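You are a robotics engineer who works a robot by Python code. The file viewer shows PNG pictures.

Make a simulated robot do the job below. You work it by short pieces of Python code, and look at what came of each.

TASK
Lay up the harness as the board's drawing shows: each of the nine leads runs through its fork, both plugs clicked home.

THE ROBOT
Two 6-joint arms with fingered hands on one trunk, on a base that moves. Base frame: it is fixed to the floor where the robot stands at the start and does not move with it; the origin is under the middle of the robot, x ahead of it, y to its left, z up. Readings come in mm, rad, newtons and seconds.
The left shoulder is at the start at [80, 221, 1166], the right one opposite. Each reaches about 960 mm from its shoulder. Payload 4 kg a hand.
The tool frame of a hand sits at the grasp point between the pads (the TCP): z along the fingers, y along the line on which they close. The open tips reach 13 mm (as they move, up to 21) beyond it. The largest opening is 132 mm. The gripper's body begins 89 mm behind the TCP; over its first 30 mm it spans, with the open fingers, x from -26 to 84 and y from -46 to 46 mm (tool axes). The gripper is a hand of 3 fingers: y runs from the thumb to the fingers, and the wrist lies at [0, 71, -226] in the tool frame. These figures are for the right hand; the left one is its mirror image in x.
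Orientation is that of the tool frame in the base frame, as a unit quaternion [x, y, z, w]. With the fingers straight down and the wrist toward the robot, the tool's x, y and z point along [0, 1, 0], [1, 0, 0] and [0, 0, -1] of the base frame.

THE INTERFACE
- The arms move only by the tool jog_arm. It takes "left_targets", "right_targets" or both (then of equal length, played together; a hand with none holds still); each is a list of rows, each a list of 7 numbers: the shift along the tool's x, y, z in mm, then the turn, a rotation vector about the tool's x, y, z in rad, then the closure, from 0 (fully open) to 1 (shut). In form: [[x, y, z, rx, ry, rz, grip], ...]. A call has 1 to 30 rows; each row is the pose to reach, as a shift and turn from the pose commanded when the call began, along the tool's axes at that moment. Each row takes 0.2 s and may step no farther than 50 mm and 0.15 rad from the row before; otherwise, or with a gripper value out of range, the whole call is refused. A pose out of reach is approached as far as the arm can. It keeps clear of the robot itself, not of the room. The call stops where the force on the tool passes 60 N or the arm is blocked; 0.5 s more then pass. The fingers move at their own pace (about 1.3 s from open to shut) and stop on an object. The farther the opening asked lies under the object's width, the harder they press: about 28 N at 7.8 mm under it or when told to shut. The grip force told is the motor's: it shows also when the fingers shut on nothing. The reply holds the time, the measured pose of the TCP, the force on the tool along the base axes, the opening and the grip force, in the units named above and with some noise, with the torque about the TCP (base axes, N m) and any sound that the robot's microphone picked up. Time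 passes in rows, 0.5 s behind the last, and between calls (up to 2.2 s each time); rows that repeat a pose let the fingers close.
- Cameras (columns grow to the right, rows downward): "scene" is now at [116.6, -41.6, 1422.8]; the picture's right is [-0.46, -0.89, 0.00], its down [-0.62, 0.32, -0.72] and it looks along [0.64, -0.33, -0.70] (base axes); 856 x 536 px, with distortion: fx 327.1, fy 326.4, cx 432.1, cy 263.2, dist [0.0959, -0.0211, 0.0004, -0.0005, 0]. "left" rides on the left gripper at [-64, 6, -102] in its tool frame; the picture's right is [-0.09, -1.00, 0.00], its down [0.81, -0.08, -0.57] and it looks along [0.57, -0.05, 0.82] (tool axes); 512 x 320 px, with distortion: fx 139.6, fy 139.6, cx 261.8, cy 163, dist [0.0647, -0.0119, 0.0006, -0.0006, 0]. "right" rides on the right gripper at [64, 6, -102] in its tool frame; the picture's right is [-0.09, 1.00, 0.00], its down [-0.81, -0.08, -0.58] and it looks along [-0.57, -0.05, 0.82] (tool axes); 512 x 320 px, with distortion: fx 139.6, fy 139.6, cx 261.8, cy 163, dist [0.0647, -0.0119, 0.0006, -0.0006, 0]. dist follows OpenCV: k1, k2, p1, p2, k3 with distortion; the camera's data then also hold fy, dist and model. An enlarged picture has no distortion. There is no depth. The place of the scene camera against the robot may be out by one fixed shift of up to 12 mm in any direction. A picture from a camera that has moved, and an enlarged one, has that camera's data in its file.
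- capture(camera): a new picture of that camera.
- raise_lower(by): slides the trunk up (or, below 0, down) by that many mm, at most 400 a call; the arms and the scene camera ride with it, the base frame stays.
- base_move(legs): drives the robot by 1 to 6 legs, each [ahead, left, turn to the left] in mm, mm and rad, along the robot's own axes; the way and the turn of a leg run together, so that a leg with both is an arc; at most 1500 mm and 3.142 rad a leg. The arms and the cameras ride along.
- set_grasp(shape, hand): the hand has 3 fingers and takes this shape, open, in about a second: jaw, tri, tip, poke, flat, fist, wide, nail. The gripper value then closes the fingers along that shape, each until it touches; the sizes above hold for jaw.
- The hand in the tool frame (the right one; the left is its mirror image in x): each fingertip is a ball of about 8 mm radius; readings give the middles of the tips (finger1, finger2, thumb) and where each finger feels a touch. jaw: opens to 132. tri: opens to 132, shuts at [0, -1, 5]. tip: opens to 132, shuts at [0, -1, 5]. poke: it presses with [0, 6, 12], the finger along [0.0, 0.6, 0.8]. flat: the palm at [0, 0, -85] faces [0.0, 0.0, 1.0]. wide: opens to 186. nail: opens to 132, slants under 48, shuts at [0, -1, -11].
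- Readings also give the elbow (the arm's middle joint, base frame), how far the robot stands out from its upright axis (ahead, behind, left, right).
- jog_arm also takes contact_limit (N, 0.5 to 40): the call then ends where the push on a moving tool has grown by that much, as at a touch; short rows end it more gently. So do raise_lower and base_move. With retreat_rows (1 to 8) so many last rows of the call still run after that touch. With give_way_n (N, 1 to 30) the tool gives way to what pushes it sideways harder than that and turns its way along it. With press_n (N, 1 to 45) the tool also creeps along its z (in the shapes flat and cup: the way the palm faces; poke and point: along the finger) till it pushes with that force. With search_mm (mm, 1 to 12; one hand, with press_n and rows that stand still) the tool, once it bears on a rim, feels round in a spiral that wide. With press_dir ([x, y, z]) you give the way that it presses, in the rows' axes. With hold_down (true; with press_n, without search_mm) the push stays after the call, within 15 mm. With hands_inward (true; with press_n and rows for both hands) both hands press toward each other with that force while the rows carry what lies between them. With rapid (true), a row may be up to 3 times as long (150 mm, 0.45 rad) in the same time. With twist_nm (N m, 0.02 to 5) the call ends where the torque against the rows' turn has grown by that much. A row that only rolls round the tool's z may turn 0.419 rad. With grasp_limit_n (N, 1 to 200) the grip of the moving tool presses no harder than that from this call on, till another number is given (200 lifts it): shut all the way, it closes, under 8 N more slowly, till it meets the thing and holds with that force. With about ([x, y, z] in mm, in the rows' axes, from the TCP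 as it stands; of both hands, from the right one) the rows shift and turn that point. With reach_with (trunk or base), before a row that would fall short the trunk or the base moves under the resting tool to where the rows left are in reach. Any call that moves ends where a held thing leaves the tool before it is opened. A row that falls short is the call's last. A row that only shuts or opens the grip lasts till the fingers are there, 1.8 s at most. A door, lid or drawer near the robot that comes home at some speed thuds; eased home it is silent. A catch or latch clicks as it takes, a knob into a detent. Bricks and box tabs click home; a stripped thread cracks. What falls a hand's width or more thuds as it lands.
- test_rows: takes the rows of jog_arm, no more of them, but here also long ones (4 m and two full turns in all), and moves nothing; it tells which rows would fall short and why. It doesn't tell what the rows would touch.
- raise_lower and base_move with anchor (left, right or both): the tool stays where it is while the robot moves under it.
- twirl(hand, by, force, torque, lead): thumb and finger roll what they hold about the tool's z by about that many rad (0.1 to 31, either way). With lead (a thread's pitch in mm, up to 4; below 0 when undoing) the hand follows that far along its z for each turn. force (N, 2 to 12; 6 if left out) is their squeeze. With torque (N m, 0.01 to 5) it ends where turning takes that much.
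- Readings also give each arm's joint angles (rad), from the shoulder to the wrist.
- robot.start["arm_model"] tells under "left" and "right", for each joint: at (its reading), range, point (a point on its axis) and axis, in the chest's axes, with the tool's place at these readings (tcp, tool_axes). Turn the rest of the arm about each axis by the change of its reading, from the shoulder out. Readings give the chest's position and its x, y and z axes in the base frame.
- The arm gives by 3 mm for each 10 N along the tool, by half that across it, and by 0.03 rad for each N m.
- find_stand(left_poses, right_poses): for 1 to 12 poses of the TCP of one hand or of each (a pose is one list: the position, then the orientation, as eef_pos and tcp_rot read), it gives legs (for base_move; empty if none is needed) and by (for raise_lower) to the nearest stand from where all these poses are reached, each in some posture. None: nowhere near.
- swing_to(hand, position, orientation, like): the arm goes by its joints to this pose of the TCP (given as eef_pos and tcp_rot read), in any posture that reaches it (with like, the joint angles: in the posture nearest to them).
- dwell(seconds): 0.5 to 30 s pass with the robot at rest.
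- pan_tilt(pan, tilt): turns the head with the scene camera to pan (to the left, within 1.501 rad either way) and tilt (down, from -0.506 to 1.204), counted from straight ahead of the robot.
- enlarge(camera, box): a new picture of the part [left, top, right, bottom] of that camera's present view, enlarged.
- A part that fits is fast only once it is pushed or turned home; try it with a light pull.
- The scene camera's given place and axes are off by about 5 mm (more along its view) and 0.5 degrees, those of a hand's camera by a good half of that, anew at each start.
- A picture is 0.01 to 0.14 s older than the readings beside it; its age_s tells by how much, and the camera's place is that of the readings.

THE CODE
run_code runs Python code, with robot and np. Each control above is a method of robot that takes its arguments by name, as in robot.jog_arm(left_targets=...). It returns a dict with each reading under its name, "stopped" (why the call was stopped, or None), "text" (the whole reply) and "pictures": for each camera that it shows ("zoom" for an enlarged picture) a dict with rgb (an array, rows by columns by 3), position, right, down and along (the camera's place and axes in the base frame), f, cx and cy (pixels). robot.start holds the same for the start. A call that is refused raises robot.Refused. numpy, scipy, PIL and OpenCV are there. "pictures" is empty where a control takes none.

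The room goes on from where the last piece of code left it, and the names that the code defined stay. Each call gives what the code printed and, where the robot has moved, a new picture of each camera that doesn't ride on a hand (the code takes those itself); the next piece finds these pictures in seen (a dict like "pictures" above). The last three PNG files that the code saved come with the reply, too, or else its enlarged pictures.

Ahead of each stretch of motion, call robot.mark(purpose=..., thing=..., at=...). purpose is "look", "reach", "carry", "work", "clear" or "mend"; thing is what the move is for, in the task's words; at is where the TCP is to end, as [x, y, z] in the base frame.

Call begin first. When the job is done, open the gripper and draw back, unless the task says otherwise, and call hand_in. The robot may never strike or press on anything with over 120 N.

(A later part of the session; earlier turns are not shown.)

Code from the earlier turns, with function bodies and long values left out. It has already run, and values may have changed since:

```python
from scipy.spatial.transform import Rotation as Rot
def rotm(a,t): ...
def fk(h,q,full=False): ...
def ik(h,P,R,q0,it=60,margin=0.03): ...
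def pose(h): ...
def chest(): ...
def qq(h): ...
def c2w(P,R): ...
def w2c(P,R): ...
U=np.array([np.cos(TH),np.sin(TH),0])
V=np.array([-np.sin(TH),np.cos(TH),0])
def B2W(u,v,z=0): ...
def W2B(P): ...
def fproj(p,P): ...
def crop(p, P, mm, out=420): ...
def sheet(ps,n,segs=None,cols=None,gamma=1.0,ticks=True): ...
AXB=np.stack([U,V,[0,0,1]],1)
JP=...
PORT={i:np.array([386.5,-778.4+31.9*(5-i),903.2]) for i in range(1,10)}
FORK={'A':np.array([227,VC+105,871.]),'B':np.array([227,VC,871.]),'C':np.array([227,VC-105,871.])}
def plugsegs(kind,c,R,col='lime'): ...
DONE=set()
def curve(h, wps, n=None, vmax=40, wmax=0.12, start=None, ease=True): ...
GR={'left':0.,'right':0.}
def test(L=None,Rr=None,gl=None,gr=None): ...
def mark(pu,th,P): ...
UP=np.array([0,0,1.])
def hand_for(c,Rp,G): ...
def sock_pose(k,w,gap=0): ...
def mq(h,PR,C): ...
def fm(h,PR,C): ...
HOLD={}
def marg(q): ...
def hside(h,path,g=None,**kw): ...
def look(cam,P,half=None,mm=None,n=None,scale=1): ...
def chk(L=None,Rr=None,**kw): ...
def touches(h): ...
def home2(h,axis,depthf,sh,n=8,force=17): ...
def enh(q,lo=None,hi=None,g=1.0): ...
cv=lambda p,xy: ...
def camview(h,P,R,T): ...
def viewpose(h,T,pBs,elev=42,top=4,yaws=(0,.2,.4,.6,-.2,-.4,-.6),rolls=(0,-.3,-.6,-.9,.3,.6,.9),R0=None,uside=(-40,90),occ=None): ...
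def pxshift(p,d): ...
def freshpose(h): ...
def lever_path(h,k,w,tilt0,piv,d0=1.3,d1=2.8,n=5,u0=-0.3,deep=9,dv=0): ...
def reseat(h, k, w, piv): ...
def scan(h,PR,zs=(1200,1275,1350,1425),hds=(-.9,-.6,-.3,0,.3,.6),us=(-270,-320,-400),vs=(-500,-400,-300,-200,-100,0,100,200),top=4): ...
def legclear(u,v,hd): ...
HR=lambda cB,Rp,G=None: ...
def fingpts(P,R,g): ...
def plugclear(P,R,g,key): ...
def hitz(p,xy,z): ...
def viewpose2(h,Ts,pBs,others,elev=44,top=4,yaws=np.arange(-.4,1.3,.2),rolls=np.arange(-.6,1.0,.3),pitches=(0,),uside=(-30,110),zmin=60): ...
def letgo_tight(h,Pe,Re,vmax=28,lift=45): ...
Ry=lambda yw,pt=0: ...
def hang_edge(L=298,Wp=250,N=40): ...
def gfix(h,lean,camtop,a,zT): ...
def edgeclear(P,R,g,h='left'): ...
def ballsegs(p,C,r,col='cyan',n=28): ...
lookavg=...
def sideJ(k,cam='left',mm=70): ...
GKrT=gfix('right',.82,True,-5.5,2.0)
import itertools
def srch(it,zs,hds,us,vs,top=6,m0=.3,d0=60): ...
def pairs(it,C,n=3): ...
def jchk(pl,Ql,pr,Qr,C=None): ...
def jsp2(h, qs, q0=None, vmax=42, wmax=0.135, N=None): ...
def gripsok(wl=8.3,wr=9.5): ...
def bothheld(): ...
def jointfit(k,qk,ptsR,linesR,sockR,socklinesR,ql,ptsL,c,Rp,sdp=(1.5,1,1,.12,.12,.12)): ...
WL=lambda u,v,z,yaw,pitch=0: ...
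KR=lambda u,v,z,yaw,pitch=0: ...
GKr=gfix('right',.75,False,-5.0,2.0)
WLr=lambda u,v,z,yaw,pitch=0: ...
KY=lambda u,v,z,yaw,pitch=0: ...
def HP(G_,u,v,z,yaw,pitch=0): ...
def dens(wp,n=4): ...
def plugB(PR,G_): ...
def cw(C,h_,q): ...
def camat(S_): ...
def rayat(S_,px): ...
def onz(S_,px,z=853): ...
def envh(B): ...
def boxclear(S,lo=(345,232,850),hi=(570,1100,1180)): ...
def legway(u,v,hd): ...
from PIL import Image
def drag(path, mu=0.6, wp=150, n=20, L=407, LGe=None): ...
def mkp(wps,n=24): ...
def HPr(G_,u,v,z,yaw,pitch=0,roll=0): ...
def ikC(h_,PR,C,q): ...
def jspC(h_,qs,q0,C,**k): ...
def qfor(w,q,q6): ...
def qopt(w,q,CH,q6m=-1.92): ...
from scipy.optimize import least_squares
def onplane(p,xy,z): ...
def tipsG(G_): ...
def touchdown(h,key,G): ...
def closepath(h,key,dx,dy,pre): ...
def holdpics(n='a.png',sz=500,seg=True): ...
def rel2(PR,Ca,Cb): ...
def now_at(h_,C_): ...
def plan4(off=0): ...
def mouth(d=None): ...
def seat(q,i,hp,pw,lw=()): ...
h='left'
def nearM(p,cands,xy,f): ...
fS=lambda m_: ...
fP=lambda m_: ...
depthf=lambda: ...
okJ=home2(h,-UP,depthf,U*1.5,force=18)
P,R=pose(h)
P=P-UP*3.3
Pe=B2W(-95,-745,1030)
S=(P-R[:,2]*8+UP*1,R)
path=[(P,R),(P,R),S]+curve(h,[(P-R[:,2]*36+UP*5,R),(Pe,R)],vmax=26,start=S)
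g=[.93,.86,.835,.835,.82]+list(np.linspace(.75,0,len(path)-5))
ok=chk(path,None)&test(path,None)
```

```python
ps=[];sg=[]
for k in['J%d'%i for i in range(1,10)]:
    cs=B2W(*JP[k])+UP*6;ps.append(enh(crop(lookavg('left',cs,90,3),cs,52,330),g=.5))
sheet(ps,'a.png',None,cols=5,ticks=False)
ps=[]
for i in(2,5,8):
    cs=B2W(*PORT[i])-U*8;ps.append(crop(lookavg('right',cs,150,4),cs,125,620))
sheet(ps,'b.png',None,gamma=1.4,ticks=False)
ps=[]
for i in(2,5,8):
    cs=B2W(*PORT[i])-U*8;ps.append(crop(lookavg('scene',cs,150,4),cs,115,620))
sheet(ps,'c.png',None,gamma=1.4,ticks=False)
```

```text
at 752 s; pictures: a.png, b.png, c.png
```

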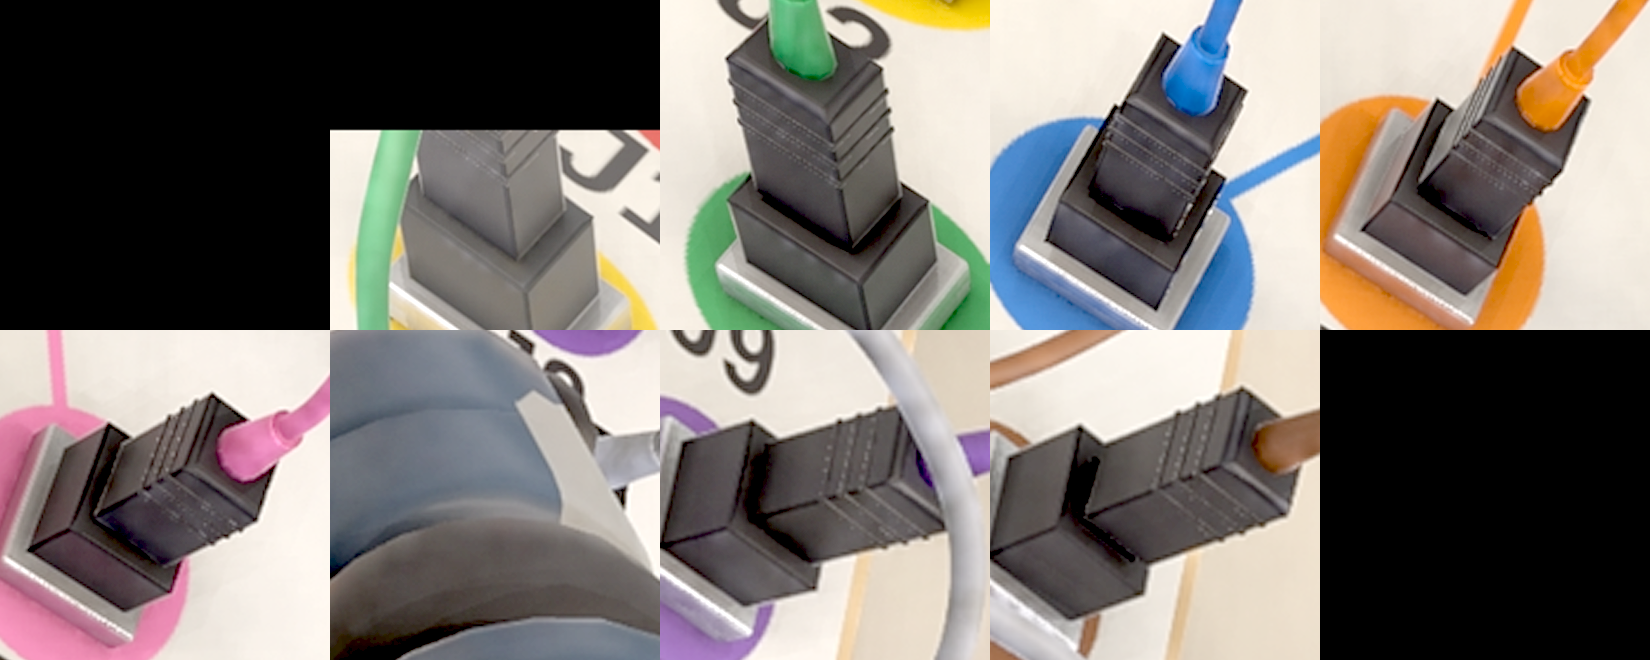

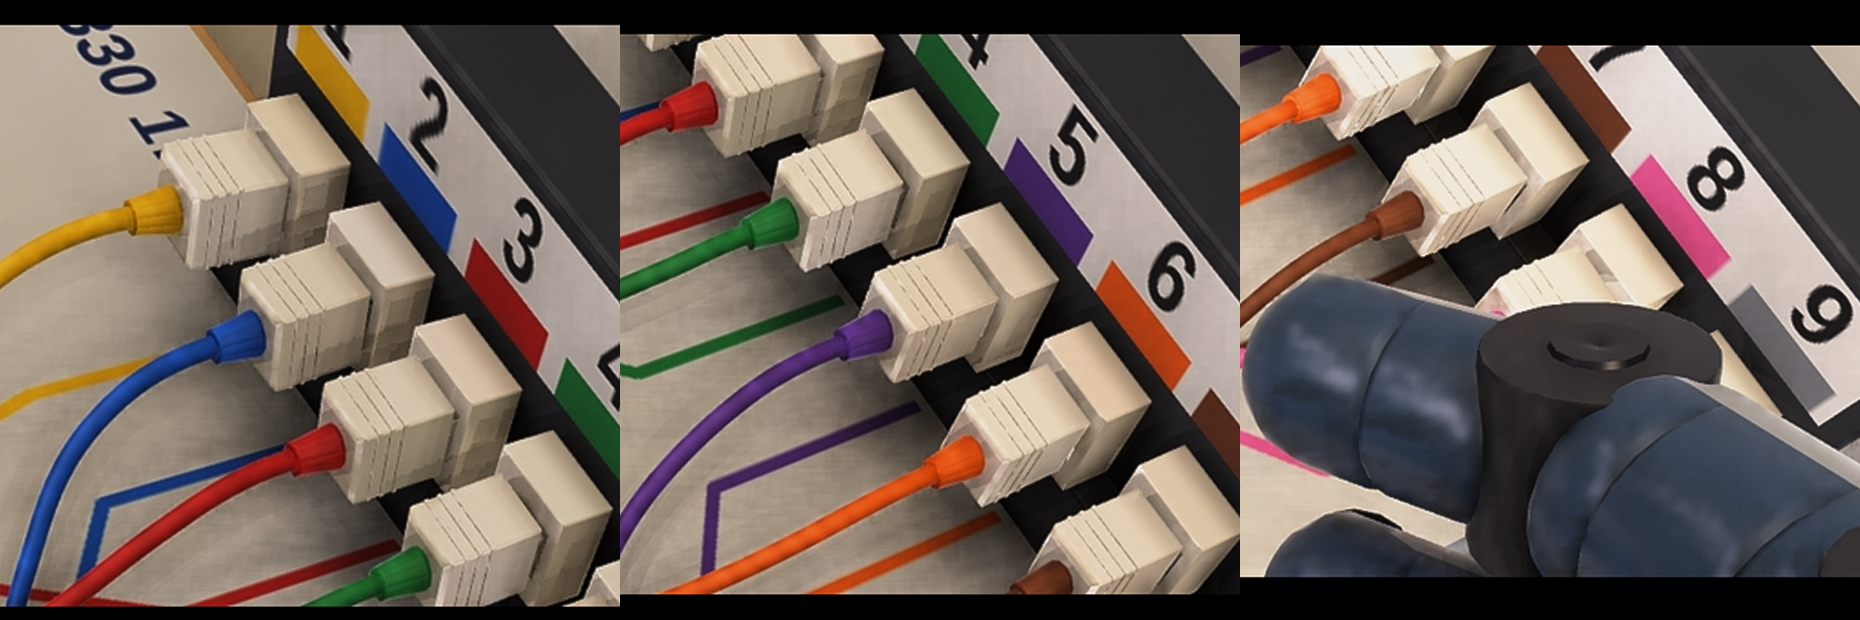

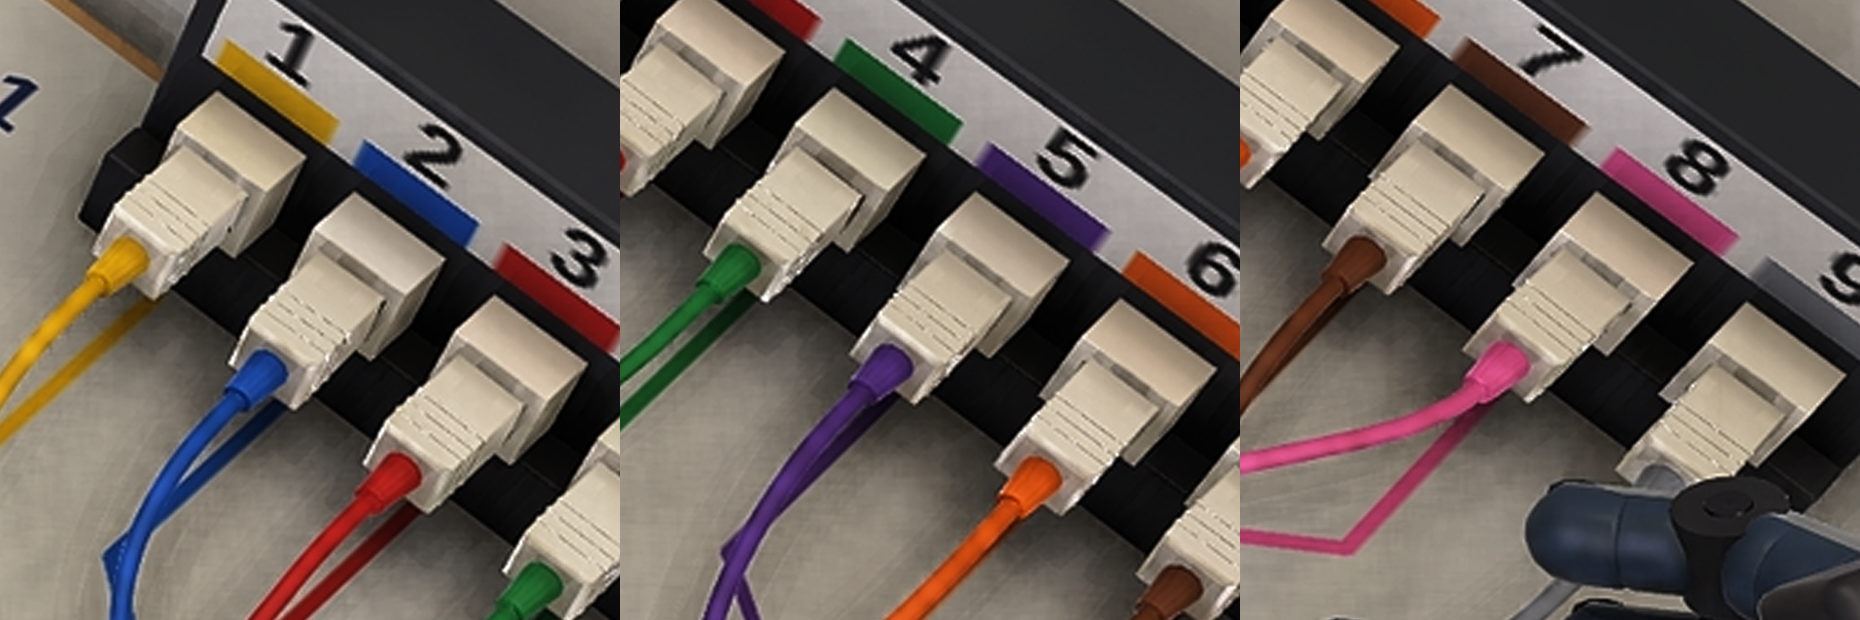

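```python
h='right';P,R=pose(h);C=chest();best=[]
for u,v,z_ in itertools.product((60,110,160),(-1060,-1110,-1160),(1080,1120,1160)):
    for yw in(0,.2,.4):
        for pt in(0,.2):
            R2=rotm([0,0,1],yw)@R@Rot.from_rotvec(R.T@np.cross(R[:,2],UP)/np.linalg.norm(np.cross(R[:,2],UP))*pt).as_matrix();q=mq(h,(B2W(u,v,z_),R2),C)
            if marg(q)>.15: best.append((round(float(marg(q)),2),u,v,z_,yw,pt,q.round(1).tolist(),R2))
best.sort(key=lambda a:-a[0])
for b_ in best[:10]: print(b_[:-1])
print(qq(h).round(2),JP['J7'],JP['J8'],JP['J9'])
```

```text
[ 0.86 -0.11  0.    1.76  0.92 -1.78  0.14] [  52.4 -993.2  889.5] [  127.3 -1023.    889.5] [  202.  -1023.    889.5]
at 752 s; pictures: none, as the robot has not moved
```

```python
q0=ik(h,*w2c(P,R),qq(h),margin=0)[0]
for dq in([-.25,-.15,0,.35,0,.15,0],[-.35,-.25,0,.45,0,.2,0],[-.45,-.3,0,.45,0,.25,0],[-.3,-.35,0,.5,.1,.3,0],[-.5,-.2,0,.35,.1,.3,0]):
    q=q0+dq;PR=c2w(*fk(h,q));pr,Qr=jsp2(h,[q]);print(dq,W2B(PR[0]).round(),round(marg(q),2),[camview(h,*PR,B2W(*JP[k]))[1:] for k in('J7','J8','J9')]);jchk([pose('left')],[qq('left')],pr,Qr)
```

```text
[-0.25, -0.15, 0, 0.35, 0, 0.15, 0] [ 174. -812. 1122.] 0.14 [(array([173., 383.]), 65, 358), (array([234., 354.]), 62, 367), (array([271., 314.]), 59, 379)]
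arm-arm 200@5 left clear 1014@0 right clear 128@1
[-0.35, -0.25, 0, 0.45, 0, 0.2, 0] [ 123. -790. 1135.] 0.04 [(array([204., 374.]), 65, 370), (array([256., 353.]), 59, 390), (array([288., 318.]), 54, 411)]
arm-arm 157@6 left clear 1014@0 right clear 116@1
[-0.45, -0.3, 0, 0.45, 0, 0.25, 0] [  85. -769. 1122.] -0.01 [(array([229., 377.]), 61, 368), (array([278., 361.]), 55, 396), (array([309., 328.]), 50, 422)]
arm-arm 119@7 left clear 1014@0 right clear 108@1
[-0.3, -0.35, 0, 0.5, 0.1, 0.3, 0] [ 112. -807. 1150.] -0.06 [(array([234., 366.]), 68, 372), (array([280., 341.]), 61, 394), (array([306., 305.]), 56, 417)]
arm-arm 153@6 left clear 1014@0 right clear 117@1
[-0.5, -0.2, 0, 0.35, 0.1, 0.3, 0] [ 104. -730. 1135.] 0.09 [(array([227., 489.]), 58, 388), (array([292., 460.]), 53, 413), (array([329., 403.]), 50, 434)]
arm-arm 130@7 left clear 1014@0 right clear 114@1
at 752 s; pictures: none, as the robot has not moved
```

```python
out=[]
for d0,d1,d3,d4,d5 in itertools.product((.3,.45,.6),(-.05,.05,.15),(0,.15,.3),(-.2,0,.2),(0,.15,.3)):
    q=q0+[d0,d1,0,d3,d4,d5,0];PR=c2w(*fk(h,q));b_=W2B(PR[0])
    if marg(q)<.2 or b_[2]<1075: continue
    cv=[camview(h,*PR,B2W(*JP[k])) for k in('J7','J8','J9')]
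    if all(30<c_[1][0]<480 and 25<c_[1][1]<295 for c_ in cv): out.append((max(c_[2] for c_ in cv),[d0,d1,d3,d4,d5],b_.round().tolist(),[(c_[1].tolist(),c_[2],c_[3]) for c_ in cv],q))
out.sort(key=lambda a:a[0])
for o_ in out[:8]: print(o_[:-1])
```

```text
(85, [0.3, -0.05, 0.3, -0.2, 0], [265.0, -1065.0, 1094.0], [([35.0, 279.0], 63, 340), ([125.0, 235.0], 76, 312), ([169.0, 196.0], 85, 304)])
at 752 s; pictures: none, as the robot has not moved
```

```python
q=q0+[.36,0,0,.28,0,.15,0];pr,Qr=jsp2(h,[q],vmax=32);print(W2B(pr[-1][0]).round(),marg(q),len(pr));jchk([pose('left')],[qq('left')],pr,Qr);ok=test(None,pr)
if ok:
    mark('clear','harness',pr[-1][0]);r=hside(h,pr,list(np.linspace(.75,0,len(pr))));print(freshpose(h))
    JS={}
    for k in['J%d'%i for i in range(1,10)]:
        cs=B2W(*JP[k])+UP*6;JS[k]=crop(lookavg('scene',cs,90,6),cs,52,330)
    sheet([enh(p_,g=.5) for p_ in JS.values()],'a.png',sum([plugsegs('k',*sock_pose(k,-U,0)) for k in JS],[]),cols=5,ticks=False)
    sheet([enh(p_,g=.5) for p_ in JS.values()],'b.png',None,cols=5,ticks=False)
    cs=B2W(*JP['J9'])+UP*6;z9=crop(lookavg('left',cs,90,8),cs,52,800);cs=B2W(*JP['J8'])+UP*6;z8=crop(lookavg('left',cs,90,8),cs,52,800);sheet([enh(z8,g=.5),enh(z9,g=.5)],'c.png')
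```

```text
[  311. -1082.  1154.] 0.28895269672163526 10
arm-arm 210@0 left clear 1014@0 right clear 86@0
test: every row is in reach
t 755.4 stopped  ['stops so far: 1']
  right [  311.7 -1081.7  1152. ] F(uvz) [0.3 0.5 0.3] w 131.9 g 0.1 miss [ 1.   0.2 -1.9] 0.006
[ 0.3 -1.   0.9]
at 755 s; pictures: scene, a.png, b.png, c.png
```

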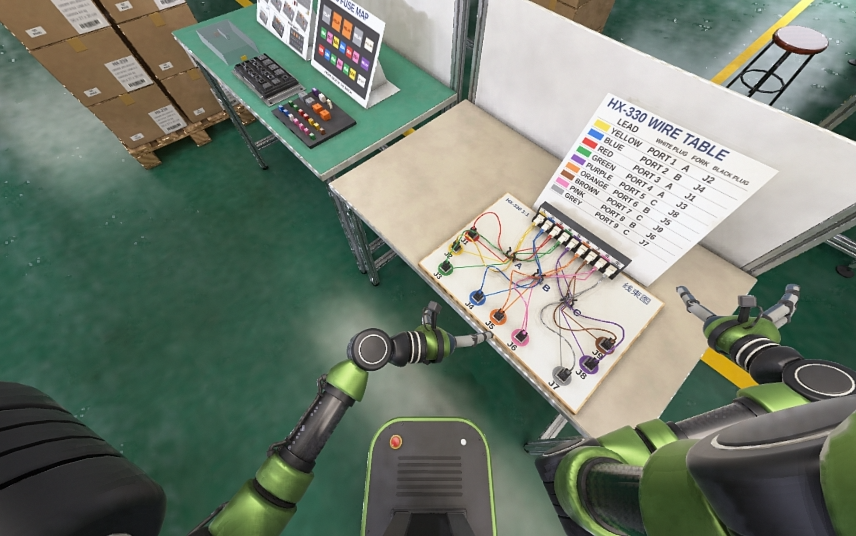

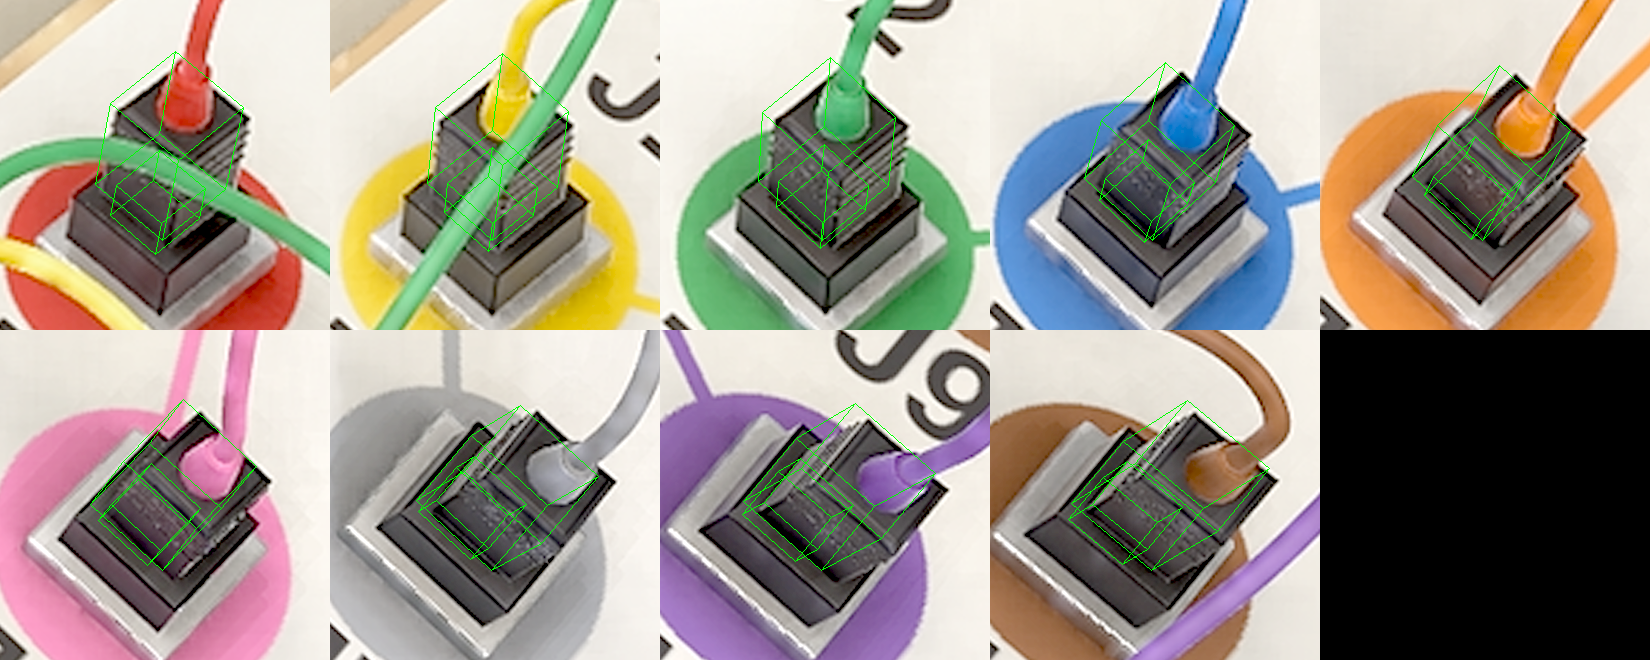

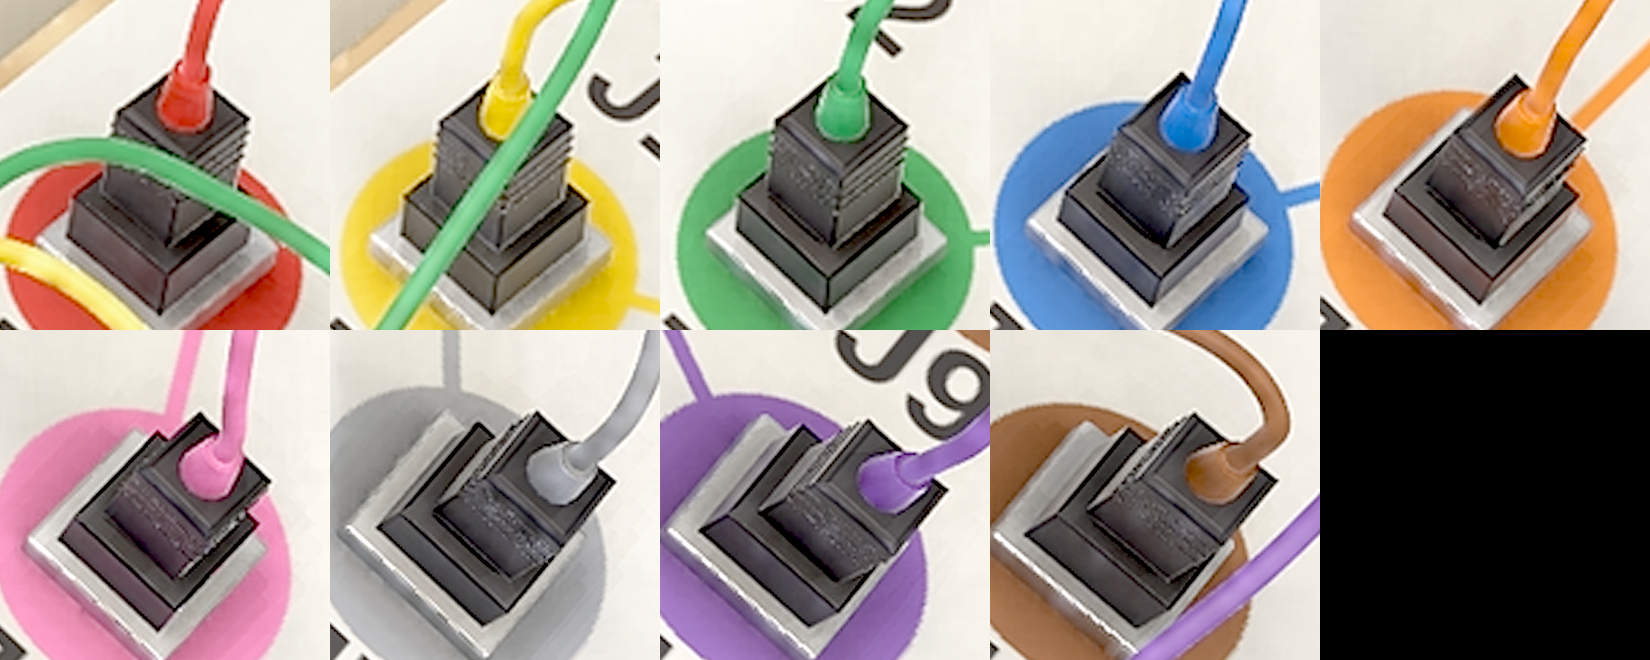

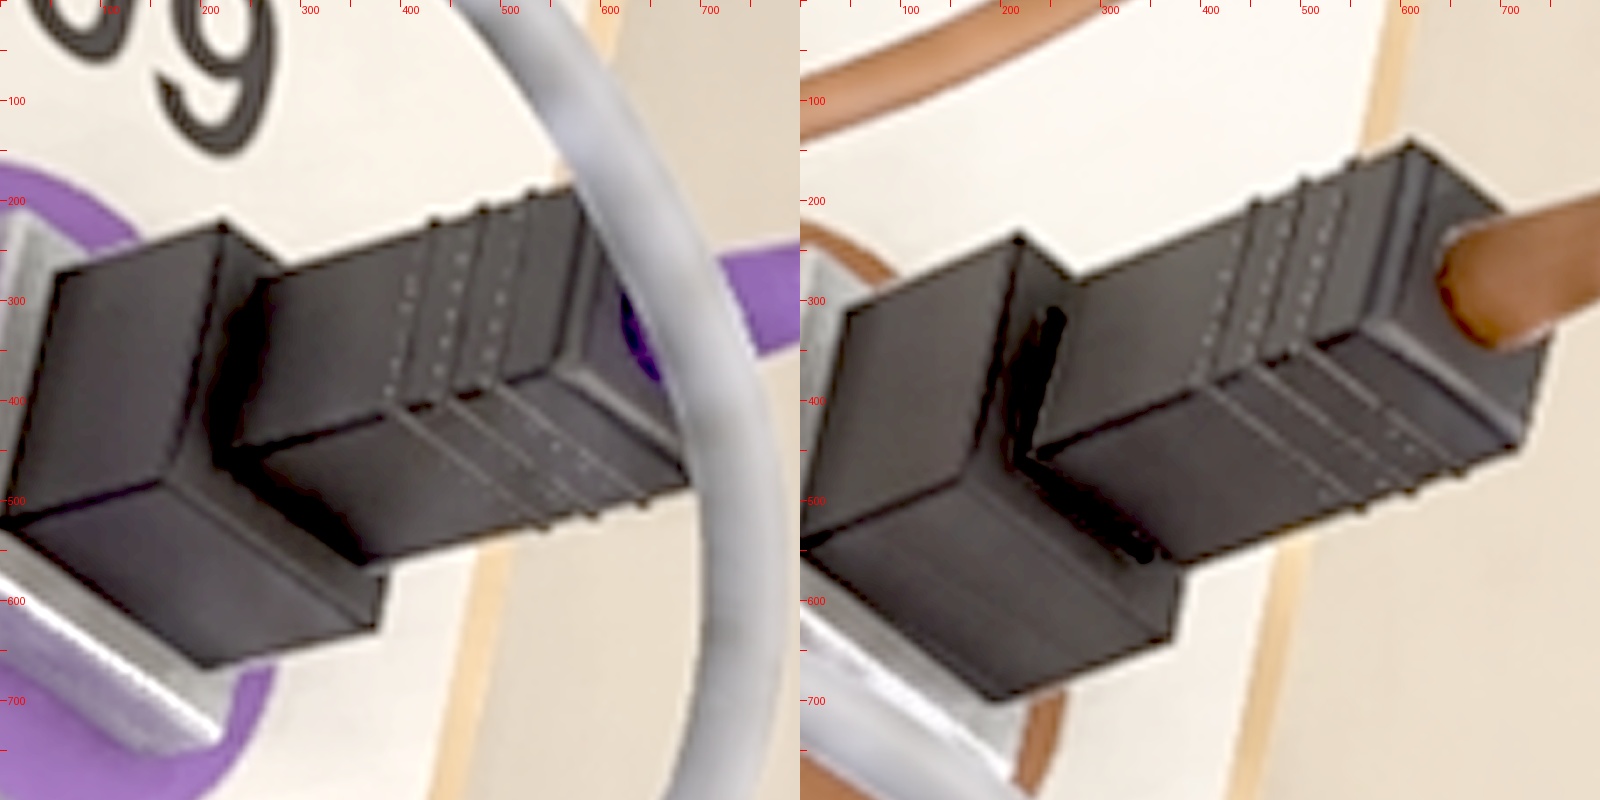

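```python
ZL={}
for k in('J3','J4','J5','J6','J7','J2'):
    cs=B2W(*JP[k])+UP*6;ZL[k]=crop(lookavg('left',cs,90,8),cs,48,620)
sheet([enh(ZL[k],g=.45) for k in('J3','J4','J5')],'a.png');sheet([enh(ZL[k],g=.45) for k in('J6','J7','J2')],'b.png')
ZR={}
for k in('J9','J8','J7'):
    cs=B2W(*JP[k])+UP*6;print(k,camview('right',*pose('right'),cs));ZR[k]=crop(lookavg('right',cs,90,8),cs,48,620)
sheet([enh(ZR[k],g=.45) for k in ZR],'c.png')
```

```text
J9 (array([  227., -1074.,  1238.]), array([133., 260.]), 81, 347)
J8 (array([  227., -1074.,  1238.]), array([ 74., 325.]), 72, 360)
J7 (array([  227., -1074.,  1238.]), array([-67., 430.]), 61, 393)
at 755 s; pictures: a.png, b.png, c.png
```

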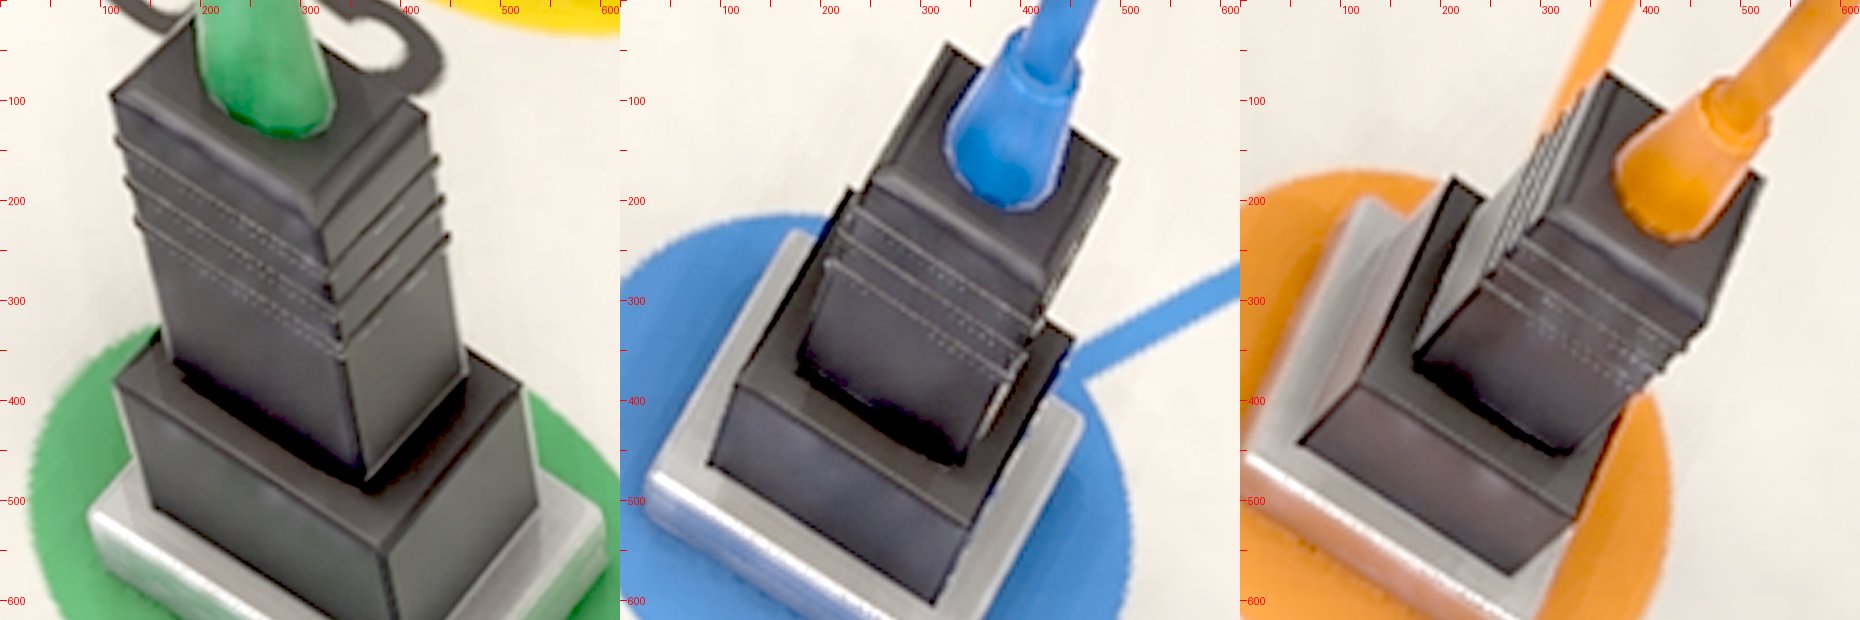

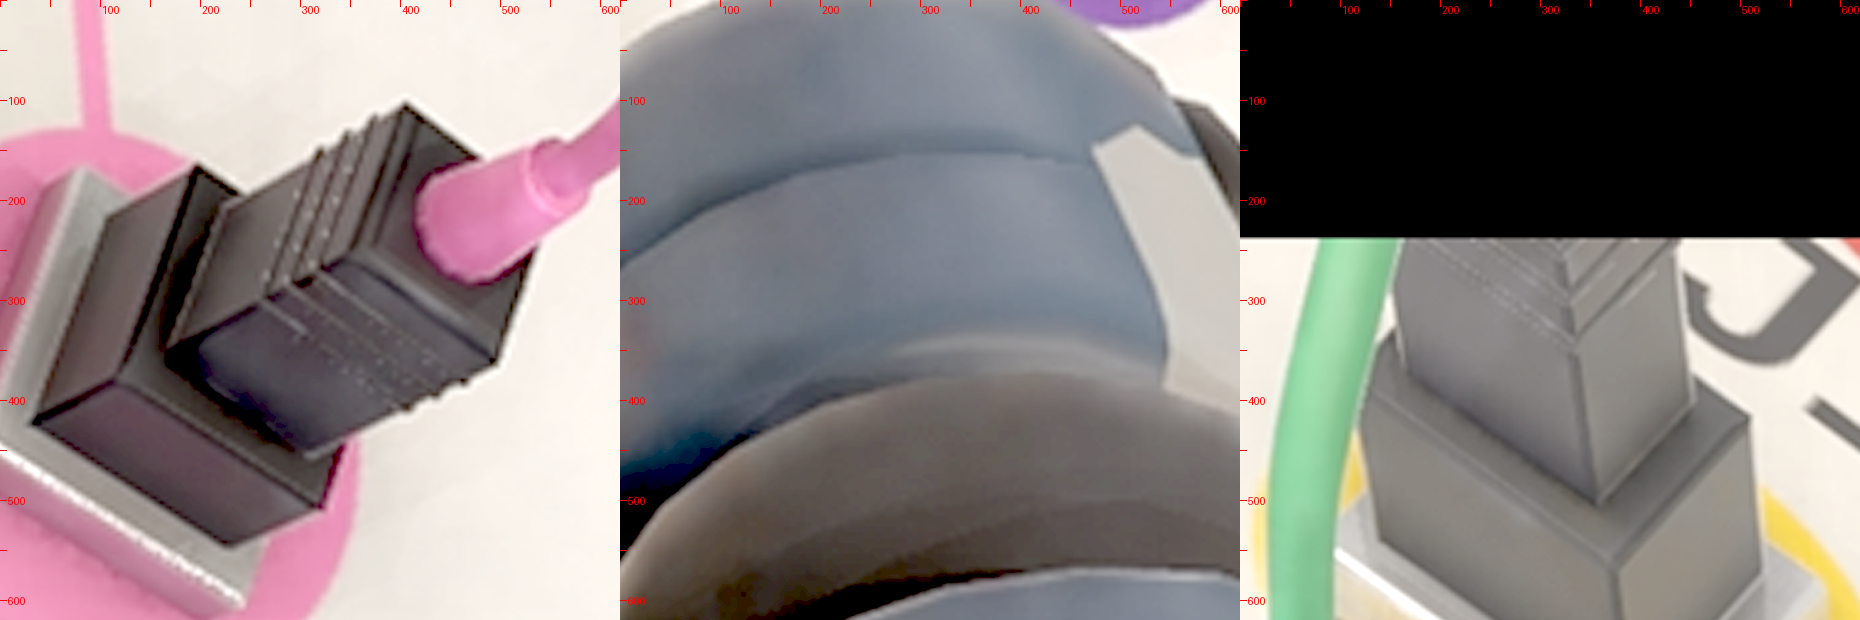

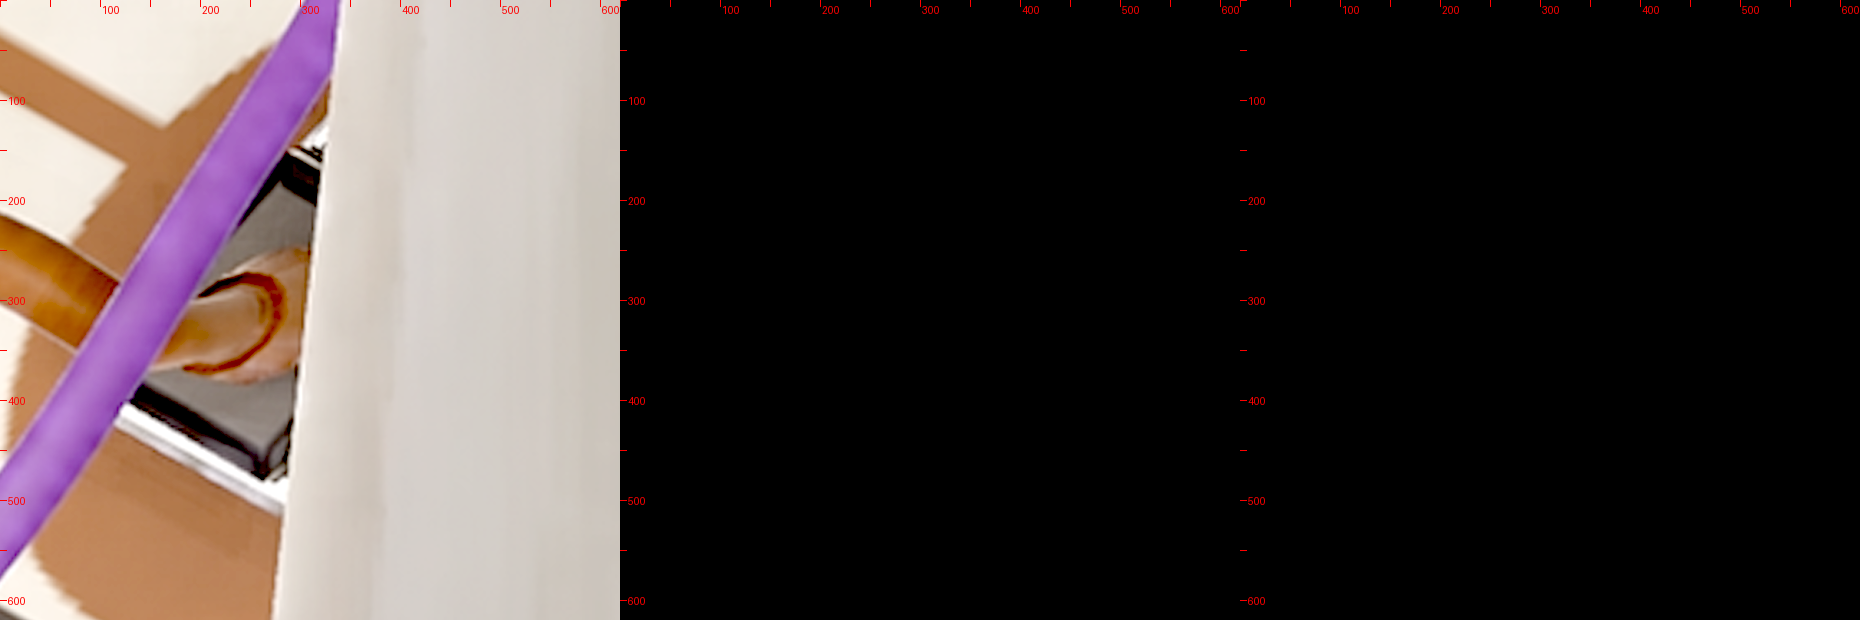

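```python
def gapfit(k,p,sock,sh,rear):
    cs=B2W(*JP[k]);C4_=[(a,b_) for a in(1,-1) for b_ in(1,-1)]
    def near(hw,z_,xy,off=0): return min(C4_,key=lambda s:np.linalg.norm(fproj(p,cs+AXB@np.array([s[0]*hw,s[1]*hw,z_]))[0]+off-xy))
    ss=[near(10.3,0,xy) for xy in sock];off=np.mean([xy-fproj(p,cs+AXB@np.array([s[0]*10.3,s[1]*10.3,0]))[0] for s,xy in zip(ss,sock)],0)
    s2=[near(7.25,1,xy,off) for xy in sh];s3=[near(7.25,22,xy,off) for xy in rear];kk=p['f']/((cs-p['position'])@p['along'])
    def res(x):
        o=[];Q=Rot.from_rotvec(x[3:6]).as_matrix();piv=np.array([x[6],x[7],x[2]-5])
        for s,xy in zip(ss,sock): o+=list(fproj(p,cs+AXB@np.array([s[0]*10.3,s[1]*10.3,0]))[0]+x[:2]-xy)
        for S_,L_,z_ in((s2,sh,5),(s3,rear,26)):
            for s,xy in zip(S_,L_): o+=list(fproj(p,cs+AXB@(piv+Q@np.array([s[0]*7.25,s[1]*7.25,z_])))[0]+x[:2]-xy)
        return np.r_[np.array(o)/kk/.2,x[3:6]/.1,x[6:8]/.25]
    so=least_squares(res,np.r_[off,1,0,0,0,0,0]);x=so.x;print(k,'gap %.1f +- %.1f'%(x[2],np.sqrt(np.linalg.inv(so.jac.T@so.jac)[2,2])),'tilt',x[3:6].round(3).tolist(),'rms %.2f'%(np.sqrt(np.mean(so.fun[:-5]**2))*.2))
gapfit('J3',ZL['J3'],[(114,385),(385,553),(522,384)],[(172,362),(362,478),(466,372)],[(111,97),(314,212),(428,113)])
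gapfit('J4',ZL['J4'],[(115,385),(351,527),(455,340)],[(177,362),(345,465)],[(327,42),(499,158),(254,178),(421,285)])
gapfit('J5',ZL['J5'],[(214,176),(121,383),(338,519)],[(174,358),(335,452)],[(366,69),(305,218),(467,322),(526,179)])
gapfit('J6',ZL['J6'],[(198,164),(116,378),(323,510)],[(223,207),(166,352),(310,459)],[(405,102),(345,258),(498,362)])
gapfit('J8',z8,[(225,222),(163,481),(378,630)],[(262,280),(222,462),(362,566)],[(555,368)])
gapfit('J9',z9,[(219,235),(162,477),(373,641)],[(277,279),(233,455),(382,567)],[(610,140),(563,321),(722,449)])
ZS={}
for k in('J1','J7','J9'):
    cs=B2W(*JP[k])+UP*6;ZS[k]=crop(lookavg('scene',cs,90,10),cs,44,620)
sheet([enh(ZS[k],g=.45) for k in ZS],'a.png')
```

```text
J3 gap 0.9 +- 0.3 tilt [-0.017, 0.069, 0.005] rms 0.29
J4 gap 0.8 +- 0.5 tilt [0.001, 0.08, 0.014] rms 0.22
J5 gap 1.4 +- 0.5 tilt [-0.013, 0.04, 0.01] rms 0.16
J6 gap 1.0 +- 0.4 tilt [-0.01, 0.019, -0.037] rms 0.14
J8 gap 0.7 +- 0.2 tilt [0.008, 0.003, -0.009] rms 0.18
J9 gap 2.3 +- 0.2 tilt [-0.035, -0.05, -0.004] rms 0.19
at 755 s; pictures: a.png
```

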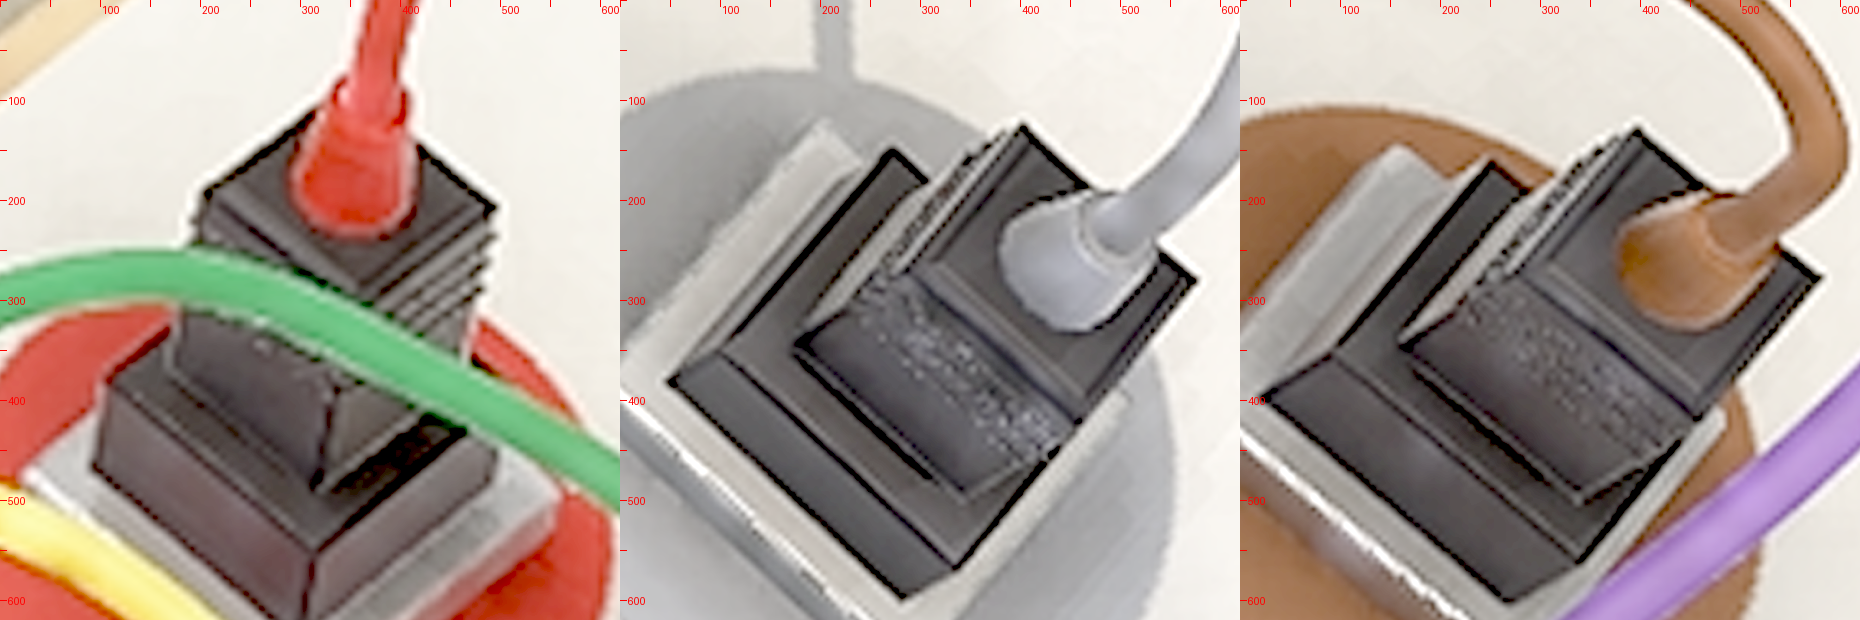

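```python
gapfit('J7',ZS['J7'],[(272,148),(102,351),(336,570)],[(175,347),(341,493)],[(403,122),(282,273),(460,424),(577,280)])
gapfit('J9',ZS['J9'],[(252,160),(98,347),(338,565)],[(160,342),(337,499)],[(398,130),(276,272),(459,419),(582,278)])
gapfit('J1',ZS['J1'],[(103,383),(313,556)],[(168,366),(318,489)],[(204,192),(497,207)])
zs=lookavg('scene',B2W(150,-990,920),330,3);sheet([zs],'a.png')
zl=lookavg('left',B2W(170,-990,930),330,3);Image.fromarray(zl['rgb']).resize((1280,800),Image.LANCZOS).save('b.png')
zr=lookavg('right',B2W(202,-1000,920),330,3);Image.fromarray(zr['rgb']).resize((1280,800),Image.LANCZOS).save('c.png')
C=chest()
for nm,Gx in(('camtop',GKrT),('rear',GKr)):
    for wn,w_ in(('-U',-U),('+U',U),('+V',V),('-V',-V)):
        print(nm,wn,[fm('right',hand_for(*sock_pose('J9',w_,g_),Gx),C) for g_ in(0,60)])
print(qq('right').round(2))
```

```text
J7 gap 2.1 +- 0.8 tilt [-0.002, 0.055, 0.02] rms 0.15
J9 gap 2.5 +- 0.6 tilt [-0.025, -0.07, -0.009] rms 0.19
J1 gap 2.1 +- 0.6 tilt [0.011, 0.009, 0.0] rms 0.09
camtop -U ['0.01 [0.4, -0.4, 1.7, -1.3, -0.9, -0.7]', '-0.05 [0.4, -0.4, 1.9, -1.2, -1.0, -0.9]']
camtop +U ['-9.00', '-0.08 [0.8, 0.7, 0.4, 0.6, -2.1, 1.4]']
camtop +V ['-0.19 [0.3, 0.4, 0.8, -0.5, -2.2, 0.2]', '-0.39 [0.3, 0.3, 1.1, -0.7, -2.4, 0.1]']
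camtop -V ['0.42 [1.2, 0.0, 1.3, 1.2, -1.3, 2.2]', '0.37 [1.2, -0.0, 1.5, 1.2, -1.4, 2.4]']
rear -U ['-0.04 [0.8, -0.4, 1.6, 1.5, -0.5, 0.6]', '-0.10 [0.8, -0.5, 1.9, 1.2, -0.6, 0.9]']
rear +U ['-9.00', '-9.00']
rear +V ['0.54 [0.2, 0.2, 1.0, -1.2, -1.5, -2.1]', '0.46 [0.2, 0.1, 1.3, -1.2, -1.5, -2.3]']
rear -V ['-0.15 [1.2, 0.3, 0.9, 0.7, -2.2, -0.1]', '-0.31 [1.2, 0.2, 1.2, 0.9, -2.3, 0.1]']
[ 1.22 -0.1   0.    2.03  0.92 -1.63  0.14]
at 755 s; pictures: a.png, b.png, c.png
```

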